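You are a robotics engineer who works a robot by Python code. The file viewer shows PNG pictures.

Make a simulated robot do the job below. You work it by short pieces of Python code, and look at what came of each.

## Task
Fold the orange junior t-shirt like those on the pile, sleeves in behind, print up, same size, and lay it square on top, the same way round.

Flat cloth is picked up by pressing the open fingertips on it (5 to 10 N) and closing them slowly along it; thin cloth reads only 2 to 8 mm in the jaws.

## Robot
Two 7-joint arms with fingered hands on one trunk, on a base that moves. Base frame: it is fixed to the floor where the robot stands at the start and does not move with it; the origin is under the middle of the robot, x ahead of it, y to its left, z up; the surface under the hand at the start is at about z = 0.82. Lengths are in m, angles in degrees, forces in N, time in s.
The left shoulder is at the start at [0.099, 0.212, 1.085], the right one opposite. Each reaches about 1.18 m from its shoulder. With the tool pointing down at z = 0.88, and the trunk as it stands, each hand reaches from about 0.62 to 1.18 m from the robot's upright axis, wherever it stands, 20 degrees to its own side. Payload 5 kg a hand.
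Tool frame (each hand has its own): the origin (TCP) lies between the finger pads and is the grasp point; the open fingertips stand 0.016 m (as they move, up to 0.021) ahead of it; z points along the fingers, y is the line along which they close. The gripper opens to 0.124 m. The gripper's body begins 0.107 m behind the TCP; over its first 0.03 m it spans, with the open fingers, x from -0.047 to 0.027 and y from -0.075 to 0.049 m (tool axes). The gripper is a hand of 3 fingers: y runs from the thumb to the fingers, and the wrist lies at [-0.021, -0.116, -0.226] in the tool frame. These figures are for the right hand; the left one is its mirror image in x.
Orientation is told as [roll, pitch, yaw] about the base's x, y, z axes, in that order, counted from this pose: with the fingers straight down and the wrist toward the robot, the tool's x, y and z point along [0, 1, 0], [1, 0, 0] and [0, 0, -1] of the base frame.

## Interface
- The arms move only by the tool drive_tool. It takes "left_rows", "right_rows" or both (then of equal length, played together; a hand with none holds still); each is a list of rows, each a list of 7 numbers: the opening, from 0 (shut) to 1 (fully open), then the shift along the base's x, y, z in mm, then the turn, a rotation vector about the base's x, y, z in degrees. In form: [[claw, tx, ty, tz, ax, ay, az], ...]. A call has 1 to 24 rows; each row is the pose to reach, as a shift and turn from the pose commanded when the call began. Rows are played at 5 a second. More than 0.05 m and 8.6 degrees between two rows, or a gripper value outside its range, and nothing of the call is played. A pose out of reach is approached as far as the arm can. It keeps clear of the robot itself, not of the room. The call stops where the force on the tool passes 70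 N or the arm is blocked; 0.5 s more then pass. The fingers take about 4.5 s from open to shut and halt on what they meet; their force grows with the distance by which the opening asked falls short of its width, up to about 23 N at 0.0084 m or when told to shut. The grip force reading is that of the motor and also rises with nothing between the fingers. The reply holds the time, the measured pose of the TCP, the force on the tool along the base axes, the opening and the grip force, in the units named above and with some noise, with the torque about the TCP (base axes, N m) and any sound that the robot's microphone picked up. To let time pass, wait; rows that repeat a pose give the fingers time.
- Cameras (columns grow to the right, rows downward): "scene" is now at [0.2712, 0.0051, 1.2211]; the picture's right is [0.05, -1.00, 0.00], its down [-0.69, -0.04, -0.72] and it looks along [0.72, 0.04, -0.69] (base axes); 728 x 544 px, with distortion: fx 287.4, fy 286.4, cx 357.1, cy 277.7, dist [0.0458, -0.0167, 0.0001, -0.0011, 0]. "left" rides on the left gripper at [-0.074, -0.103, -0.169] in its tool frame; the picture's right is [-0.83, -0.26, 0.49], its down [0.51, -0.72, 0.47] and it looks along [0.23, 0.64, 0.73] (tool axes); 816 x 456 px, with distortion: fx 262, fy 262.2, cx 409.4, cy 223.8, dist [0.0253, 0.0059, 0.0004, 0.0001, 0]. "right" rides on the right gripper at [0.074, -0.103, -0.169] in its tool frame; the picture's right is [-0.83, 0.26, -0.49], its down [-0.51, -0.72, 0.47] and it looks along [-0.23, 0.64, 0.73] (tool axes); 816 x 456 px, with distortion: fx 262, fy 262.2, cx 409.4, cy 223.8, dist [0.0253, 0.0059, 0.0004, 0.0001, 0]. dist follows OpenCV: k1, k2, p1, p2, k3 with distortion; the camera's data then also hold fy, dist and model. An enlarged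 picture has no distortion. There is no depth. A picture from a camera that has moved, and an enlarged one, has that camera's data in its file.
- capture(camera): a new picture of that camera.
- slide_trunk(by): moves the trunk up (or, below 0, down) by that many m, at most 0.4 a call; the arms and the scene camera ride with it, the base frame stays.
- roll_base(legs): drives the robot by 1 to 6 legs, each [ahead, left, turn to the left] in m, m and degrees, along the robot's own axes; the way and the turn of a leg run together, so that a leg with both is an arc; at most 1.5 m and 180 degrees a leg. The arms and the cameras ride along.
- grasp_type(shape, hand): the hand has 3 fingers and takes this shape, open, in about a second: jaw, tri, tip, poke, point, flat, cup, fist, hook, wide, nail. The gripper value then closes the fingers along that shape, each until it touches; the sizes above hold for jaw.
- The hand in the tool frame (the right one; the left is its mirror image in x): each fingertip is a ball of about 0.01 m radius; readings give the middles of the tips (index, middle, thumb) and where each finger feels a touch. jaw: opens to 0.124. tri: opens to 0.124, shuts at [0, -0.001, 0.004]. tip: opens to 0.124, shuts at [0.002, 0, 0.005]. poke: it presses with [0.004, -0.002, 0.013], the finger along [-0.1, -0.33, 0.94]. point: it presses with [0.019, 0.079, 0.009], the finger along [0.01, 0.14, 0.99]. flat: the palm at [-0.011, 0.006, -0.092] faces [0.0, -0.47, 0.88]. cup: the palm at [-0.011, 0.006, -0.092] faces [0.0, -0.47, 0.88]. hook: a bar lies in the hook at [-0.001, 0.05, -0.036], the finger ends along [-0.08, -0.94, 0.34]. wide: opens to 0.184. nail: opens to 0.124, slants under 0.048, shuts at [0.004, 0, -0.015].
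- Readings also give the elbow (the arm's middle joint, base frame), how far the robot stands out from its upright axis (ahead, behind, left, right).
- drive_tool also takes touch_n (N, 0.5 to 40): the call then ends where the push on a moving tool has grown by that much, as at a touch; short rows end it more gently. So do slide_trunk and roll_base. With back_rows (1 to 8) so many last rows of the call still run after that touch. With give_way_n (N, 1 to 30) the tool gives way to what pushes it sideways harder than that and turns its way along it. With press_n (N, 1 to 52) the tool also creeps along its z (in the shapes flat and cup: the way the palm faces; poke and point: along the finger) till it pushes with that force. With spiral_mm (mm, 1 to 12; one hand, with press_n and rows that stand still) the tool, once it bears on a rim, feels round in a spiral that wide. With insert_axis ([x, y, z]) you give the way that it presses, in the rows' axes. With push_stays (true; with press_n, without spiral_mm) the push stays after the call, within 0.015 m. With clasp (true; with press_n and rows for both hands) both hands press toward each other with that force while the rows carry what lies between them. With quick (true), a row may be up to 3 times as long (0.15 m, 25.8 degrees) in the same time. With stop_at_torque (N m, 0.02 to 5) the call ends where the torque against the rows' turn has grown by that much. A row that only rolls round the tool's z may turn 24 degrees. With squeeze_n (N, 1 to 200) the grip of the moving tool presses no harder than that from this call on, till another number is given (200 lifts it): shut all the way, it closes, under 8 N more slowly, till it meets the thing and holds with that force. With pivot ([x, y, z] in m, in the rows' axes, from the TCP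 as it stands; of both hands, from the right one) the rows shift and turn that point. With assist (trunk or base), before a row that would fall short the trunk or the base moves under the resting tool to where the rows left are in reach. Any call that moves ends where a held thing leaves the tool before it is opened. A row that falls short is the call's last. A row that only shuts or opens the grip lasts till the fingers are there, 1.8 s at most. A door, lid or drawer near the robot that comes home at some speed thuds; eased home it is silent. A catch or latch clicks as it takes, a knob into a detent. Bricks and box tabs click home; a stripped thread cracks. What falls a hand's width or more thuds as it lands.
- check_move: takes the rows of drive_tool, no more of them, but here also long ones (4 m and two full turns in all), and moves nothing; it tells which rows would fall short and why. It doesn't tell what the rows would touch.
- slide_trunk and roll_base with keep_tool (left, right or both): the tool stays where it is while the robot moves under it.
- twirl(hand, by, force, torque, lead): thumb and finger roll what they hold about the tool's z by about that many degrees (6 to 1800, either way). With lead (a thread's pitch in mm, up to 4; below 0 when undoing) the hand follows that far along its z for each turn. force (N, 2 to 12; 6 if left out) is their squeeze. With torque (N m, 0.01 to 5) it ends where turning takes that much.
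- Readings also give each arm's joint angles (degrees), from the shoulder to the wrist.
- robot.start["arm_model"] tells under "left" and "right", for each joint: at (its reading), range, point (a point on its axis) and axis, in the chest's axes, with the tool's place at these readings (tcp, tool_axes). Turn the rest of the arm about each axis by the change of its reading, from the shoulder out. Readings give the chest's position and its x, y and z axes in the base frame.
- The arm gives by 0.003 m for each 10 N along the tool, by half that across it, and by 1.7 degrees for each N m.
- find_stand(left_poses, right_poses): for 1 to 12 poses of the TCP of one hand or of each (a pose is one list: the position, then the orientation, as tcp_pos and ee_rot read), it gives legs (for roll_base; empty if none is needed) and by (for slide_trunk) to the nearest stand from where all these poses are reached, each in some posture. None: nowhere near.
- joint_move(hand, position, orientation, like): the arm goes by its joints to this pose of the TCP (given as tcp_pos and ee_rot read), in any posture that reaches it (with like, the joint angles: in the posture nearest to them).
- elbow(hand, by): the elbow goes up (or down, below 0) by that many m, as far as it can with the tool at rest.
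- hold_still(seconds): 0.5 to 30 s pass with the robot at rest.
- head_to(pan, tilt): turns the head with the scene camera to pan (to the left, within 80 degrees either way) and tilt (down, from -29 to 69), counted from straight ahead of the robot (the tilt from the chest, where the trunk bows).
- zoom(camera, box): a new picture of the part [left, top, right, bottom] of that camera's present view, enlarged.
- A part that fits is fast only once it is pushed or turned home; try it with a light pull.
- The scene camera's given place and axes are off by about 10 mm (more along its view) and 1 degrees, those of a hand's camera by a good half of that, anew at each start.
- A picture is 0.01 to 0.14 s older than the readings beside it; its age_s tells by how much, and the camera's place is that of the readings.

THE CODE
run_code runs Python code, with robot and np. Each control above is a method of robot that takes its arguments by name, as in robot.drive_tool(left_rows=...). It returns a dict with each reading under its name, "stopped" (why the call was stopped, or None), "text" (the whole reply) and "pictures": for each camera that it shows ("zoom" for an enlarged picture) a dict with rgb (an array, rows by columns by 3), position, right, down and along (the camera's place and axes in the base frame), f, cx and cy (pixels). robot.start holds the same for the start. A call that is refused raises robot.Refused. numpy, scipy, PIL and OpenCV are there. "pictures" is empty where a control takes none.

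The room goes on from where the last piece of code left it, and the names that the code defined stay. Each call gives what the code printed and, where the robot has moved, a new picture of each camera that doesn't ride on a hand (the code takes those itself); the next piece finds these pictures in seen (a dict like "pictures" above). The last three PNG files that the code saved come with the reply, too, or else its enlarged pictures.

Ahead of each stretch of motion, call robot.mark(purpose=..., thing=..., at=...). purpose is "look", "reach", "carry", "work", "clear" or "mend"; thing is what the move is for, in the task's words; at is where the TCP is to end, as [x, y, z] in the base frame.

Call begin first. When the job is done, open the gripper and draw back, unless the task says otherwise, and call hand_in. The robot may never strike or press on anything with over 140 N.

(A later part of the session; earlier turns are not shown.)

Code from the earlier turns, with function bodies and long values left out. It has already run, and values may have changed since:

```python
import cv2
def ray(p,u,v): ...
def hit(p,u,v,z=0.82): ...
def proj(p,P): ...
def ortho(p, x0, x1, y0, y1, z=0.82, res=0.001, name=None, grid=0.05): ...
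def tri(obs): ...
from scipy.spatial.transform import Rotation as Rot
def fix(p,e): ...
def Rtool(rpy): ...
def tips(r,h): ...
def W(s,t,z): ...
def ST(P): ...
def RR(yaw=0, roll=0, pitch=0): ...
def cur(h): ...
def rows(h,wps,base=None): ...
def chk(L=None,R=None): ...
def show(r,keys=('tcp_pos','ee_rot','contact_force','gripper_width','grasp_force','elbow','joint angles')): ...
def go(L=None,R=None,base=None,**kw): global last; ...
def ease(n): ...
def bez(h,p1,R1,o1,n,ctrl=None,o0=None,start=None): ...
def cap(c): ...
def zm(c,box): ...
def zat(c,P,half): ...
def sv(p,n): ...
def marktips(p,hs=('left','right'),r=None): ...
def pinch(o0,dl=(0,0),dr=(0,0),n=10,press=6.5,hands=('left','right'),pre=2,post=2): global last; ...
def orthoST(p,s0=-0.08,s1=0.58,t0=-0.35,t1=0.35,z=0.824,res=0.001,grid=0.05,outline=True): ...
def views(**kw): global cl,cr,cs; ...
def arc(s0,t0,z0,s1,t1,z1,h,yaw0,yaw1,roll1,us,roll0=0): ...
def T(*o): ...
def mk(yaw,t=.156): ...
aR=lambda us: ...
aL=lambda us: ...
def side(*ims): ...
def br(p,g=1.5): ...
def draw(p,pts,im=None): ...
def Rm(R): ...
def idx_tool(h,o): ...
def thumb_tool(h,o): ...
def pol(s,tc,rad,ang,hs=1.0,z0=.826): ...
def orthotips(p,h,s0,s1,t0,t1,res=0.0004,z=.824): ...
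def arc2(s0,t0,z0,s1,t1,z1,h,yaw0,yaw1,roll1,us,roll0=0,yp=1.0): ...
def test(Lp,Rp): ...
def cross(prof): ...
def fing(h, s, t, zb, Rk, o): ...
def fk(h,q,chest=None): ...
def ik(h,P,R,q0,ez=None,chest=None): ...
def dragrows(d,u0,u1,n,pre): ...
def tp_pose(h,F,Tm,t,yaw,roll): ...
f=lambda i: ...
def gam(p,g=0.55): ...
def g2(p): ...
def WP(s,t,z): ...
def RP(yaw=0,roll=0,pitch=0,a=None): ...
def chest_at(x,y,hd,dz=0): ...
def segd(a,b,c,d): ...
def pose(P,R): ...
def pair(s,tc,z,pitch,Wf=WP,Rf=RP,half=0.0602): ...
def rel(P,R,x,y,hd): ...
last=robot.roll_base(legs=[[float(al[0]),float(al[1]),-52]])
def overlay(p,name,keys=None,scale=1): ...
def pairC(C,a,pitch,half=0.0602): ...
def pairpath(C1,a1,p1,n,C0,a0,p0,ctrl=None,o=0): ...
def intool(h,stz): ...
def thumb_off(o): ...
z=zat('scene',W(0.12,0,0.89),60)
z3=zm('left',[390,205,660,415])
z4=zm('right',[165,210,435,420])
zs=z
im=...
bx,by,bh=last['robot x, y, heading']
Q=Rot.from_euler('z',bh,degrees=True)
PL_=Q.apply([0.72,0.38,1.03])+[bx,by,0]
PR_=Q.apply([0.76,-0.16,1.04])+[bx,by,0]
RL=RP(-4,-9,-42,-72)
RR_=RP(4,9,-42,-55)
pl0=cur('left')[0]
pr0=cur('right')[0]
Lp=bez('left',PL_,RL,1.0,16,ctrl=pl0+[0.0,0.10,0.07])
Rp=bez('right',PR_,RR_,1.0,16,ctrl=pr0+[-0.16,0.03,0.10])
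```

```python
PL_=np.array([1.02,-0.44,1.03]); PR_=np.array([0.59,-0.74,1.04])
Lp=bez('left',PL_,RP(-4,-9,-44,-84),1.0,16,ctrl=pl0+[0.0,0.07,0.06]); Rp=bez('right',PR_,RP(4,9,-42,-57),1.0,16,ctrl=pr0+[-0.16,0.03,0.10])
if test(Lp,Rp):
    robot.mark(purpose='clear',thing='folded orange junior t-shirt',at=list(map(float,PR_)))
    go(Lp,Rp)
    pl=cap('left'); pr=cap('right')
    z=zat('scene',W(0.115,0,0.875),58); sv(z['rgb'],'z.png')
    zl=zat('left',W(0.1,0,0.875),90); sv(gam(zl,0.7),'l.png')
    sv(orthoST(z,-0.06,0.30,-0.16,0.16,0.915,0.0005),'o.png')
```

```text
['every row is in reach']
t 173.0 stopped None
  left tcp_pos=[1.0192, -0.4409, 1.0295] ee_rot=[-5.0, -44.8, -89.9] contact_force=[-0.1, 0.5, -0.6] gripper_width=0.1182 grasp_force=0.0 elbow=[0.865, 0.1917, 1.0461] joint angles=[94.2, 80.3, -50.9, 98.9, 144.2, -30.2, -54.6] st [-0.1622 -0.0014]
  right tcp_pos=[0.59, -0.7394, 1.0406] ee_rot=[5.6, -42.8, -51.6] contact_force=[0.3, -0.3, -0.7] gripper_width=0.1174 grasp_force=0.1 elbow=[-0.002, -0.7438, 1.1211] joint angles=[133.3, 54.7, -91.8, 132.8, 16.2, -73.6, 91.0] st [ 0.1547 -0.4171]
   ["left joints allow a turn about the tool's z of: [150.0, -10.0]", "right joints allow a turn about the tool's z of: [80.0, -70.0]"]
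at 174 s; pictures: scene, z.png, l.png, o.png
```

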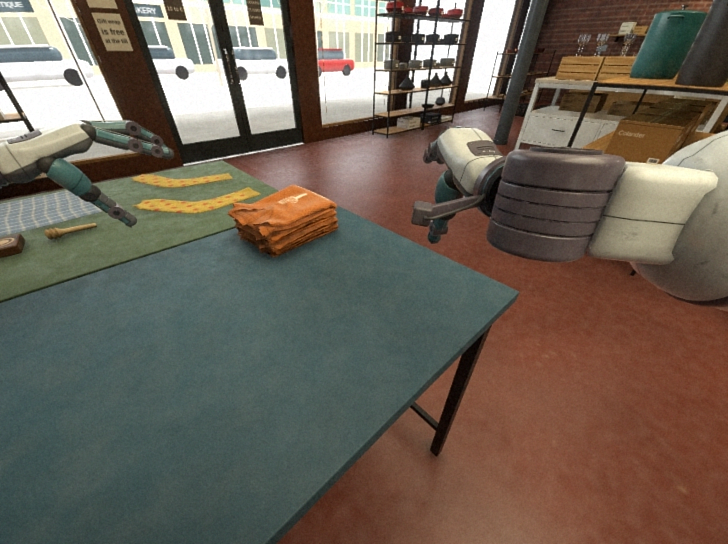

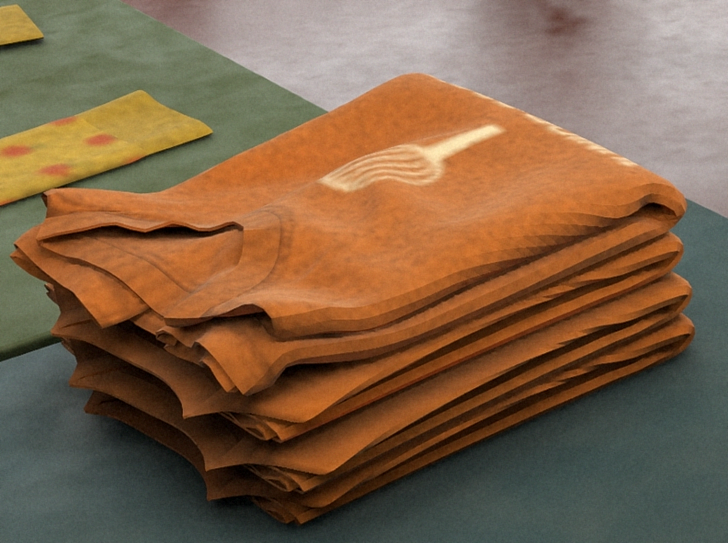

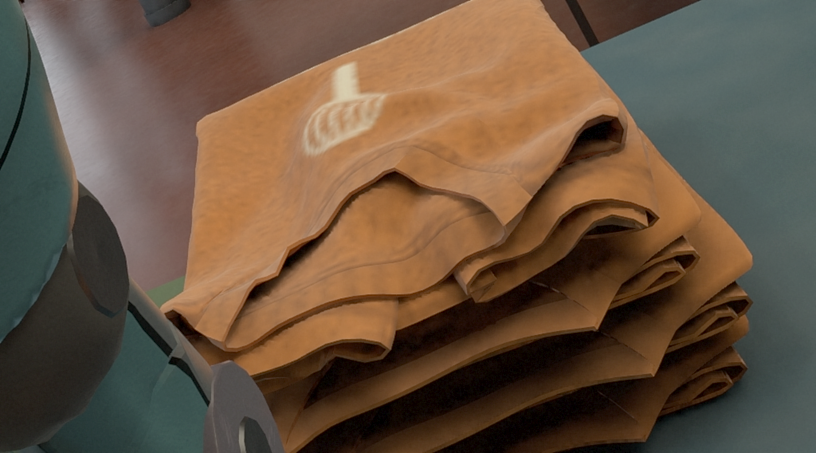

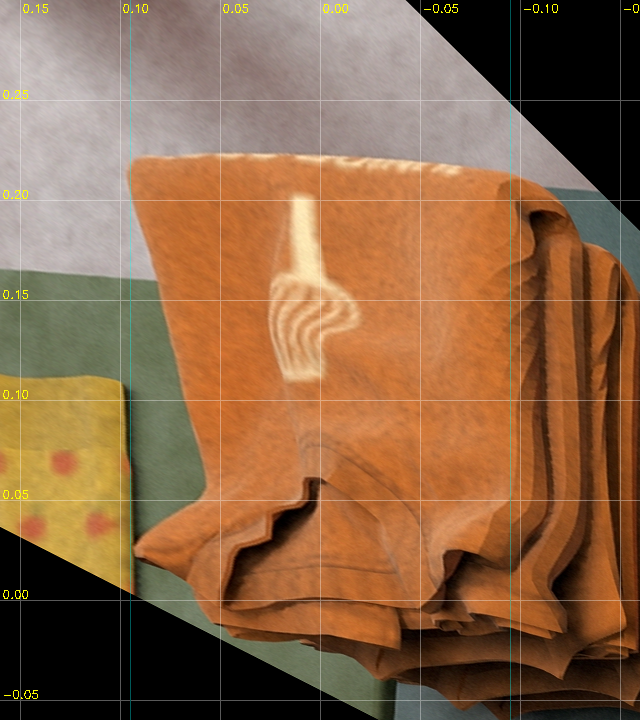

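```python
last=robot.hold_still(seconds=2)
z5=zat('scene',W(0.115,0,0.875),58); overlay(z5,'z.png',scale=1.4)
print('change',np.abs(cv2.GaussianBlur(z5['rgb'],(9,9),0).astype(float)-cv2.GaussianBlur(z['rgb'],(9,9),0)).mean())
for nm,a,b in [('hem near corner',(245,394),(657,220)),('shoulder near',(276,335),(625,148)),('shoulder far',(47,192),(163,310)),('neck far',(37,238),(226,346)),('neck near',(165,320),(507,233)),('pile neckN',(184,418),(597,330)),('pile shN',(303,422),(700,212))]:
    print(nm,T((z,*a),(zl,*b)))
print(last['left_gripper_width'],last['right_gripper_width'])
```

```text
change 1.606252403213729
hem near corner (array([ 0.0056, -0.0801,  0.8904]), [np.float64(0.0002), np.float64(0.0002)])
shoulder near (array([ 0.0218, -0.0821,  0.9087]), [np.float64(0.0008), np.float64(0.0008)])
shoulder far (array([0.0172, 0.0768, 0.9216]), [np.float64(0.0004), np.float64(0.0004)])
neck far (array([-2.000e-04,  5.780e-02,  9.111e-01]), [np.float64(0.001), np.float64(0.001)])
neck near (array([ 6.000e-04, -3.860e-02,  9.081e-01]), [np.float64(0.0003), np.float64(0.0003)])
pile neckN (array([-0.0061, -0.0491,  0.8722]), [np.float64(0.0001), np.float64(0.0001)])
pile shN (array([ 0.02  , -0.0938,  0.8787]), [np.float64(0.0011), np.float64(0.0011)])
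0.1182 0.1172
at 178 s; pictures: scene, z.png
```

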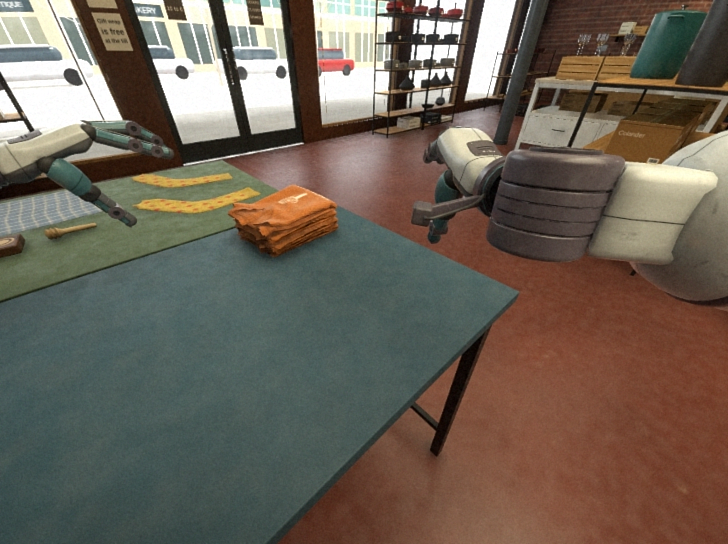

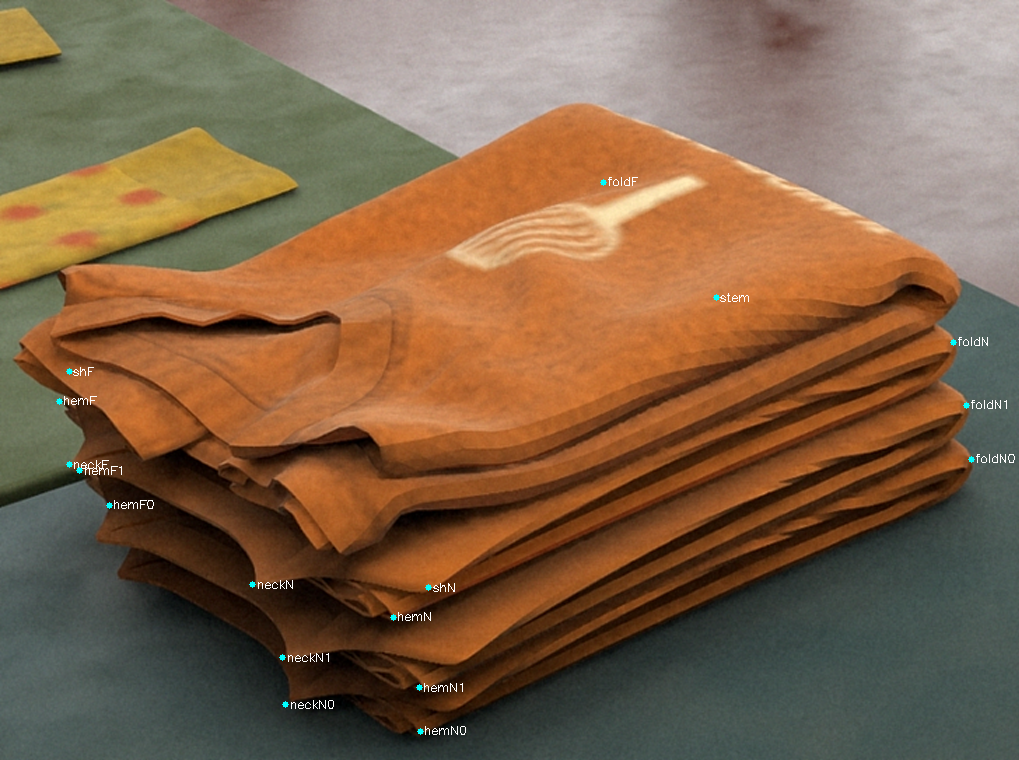

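Request:
hand_in()

```text
Handed in.
```

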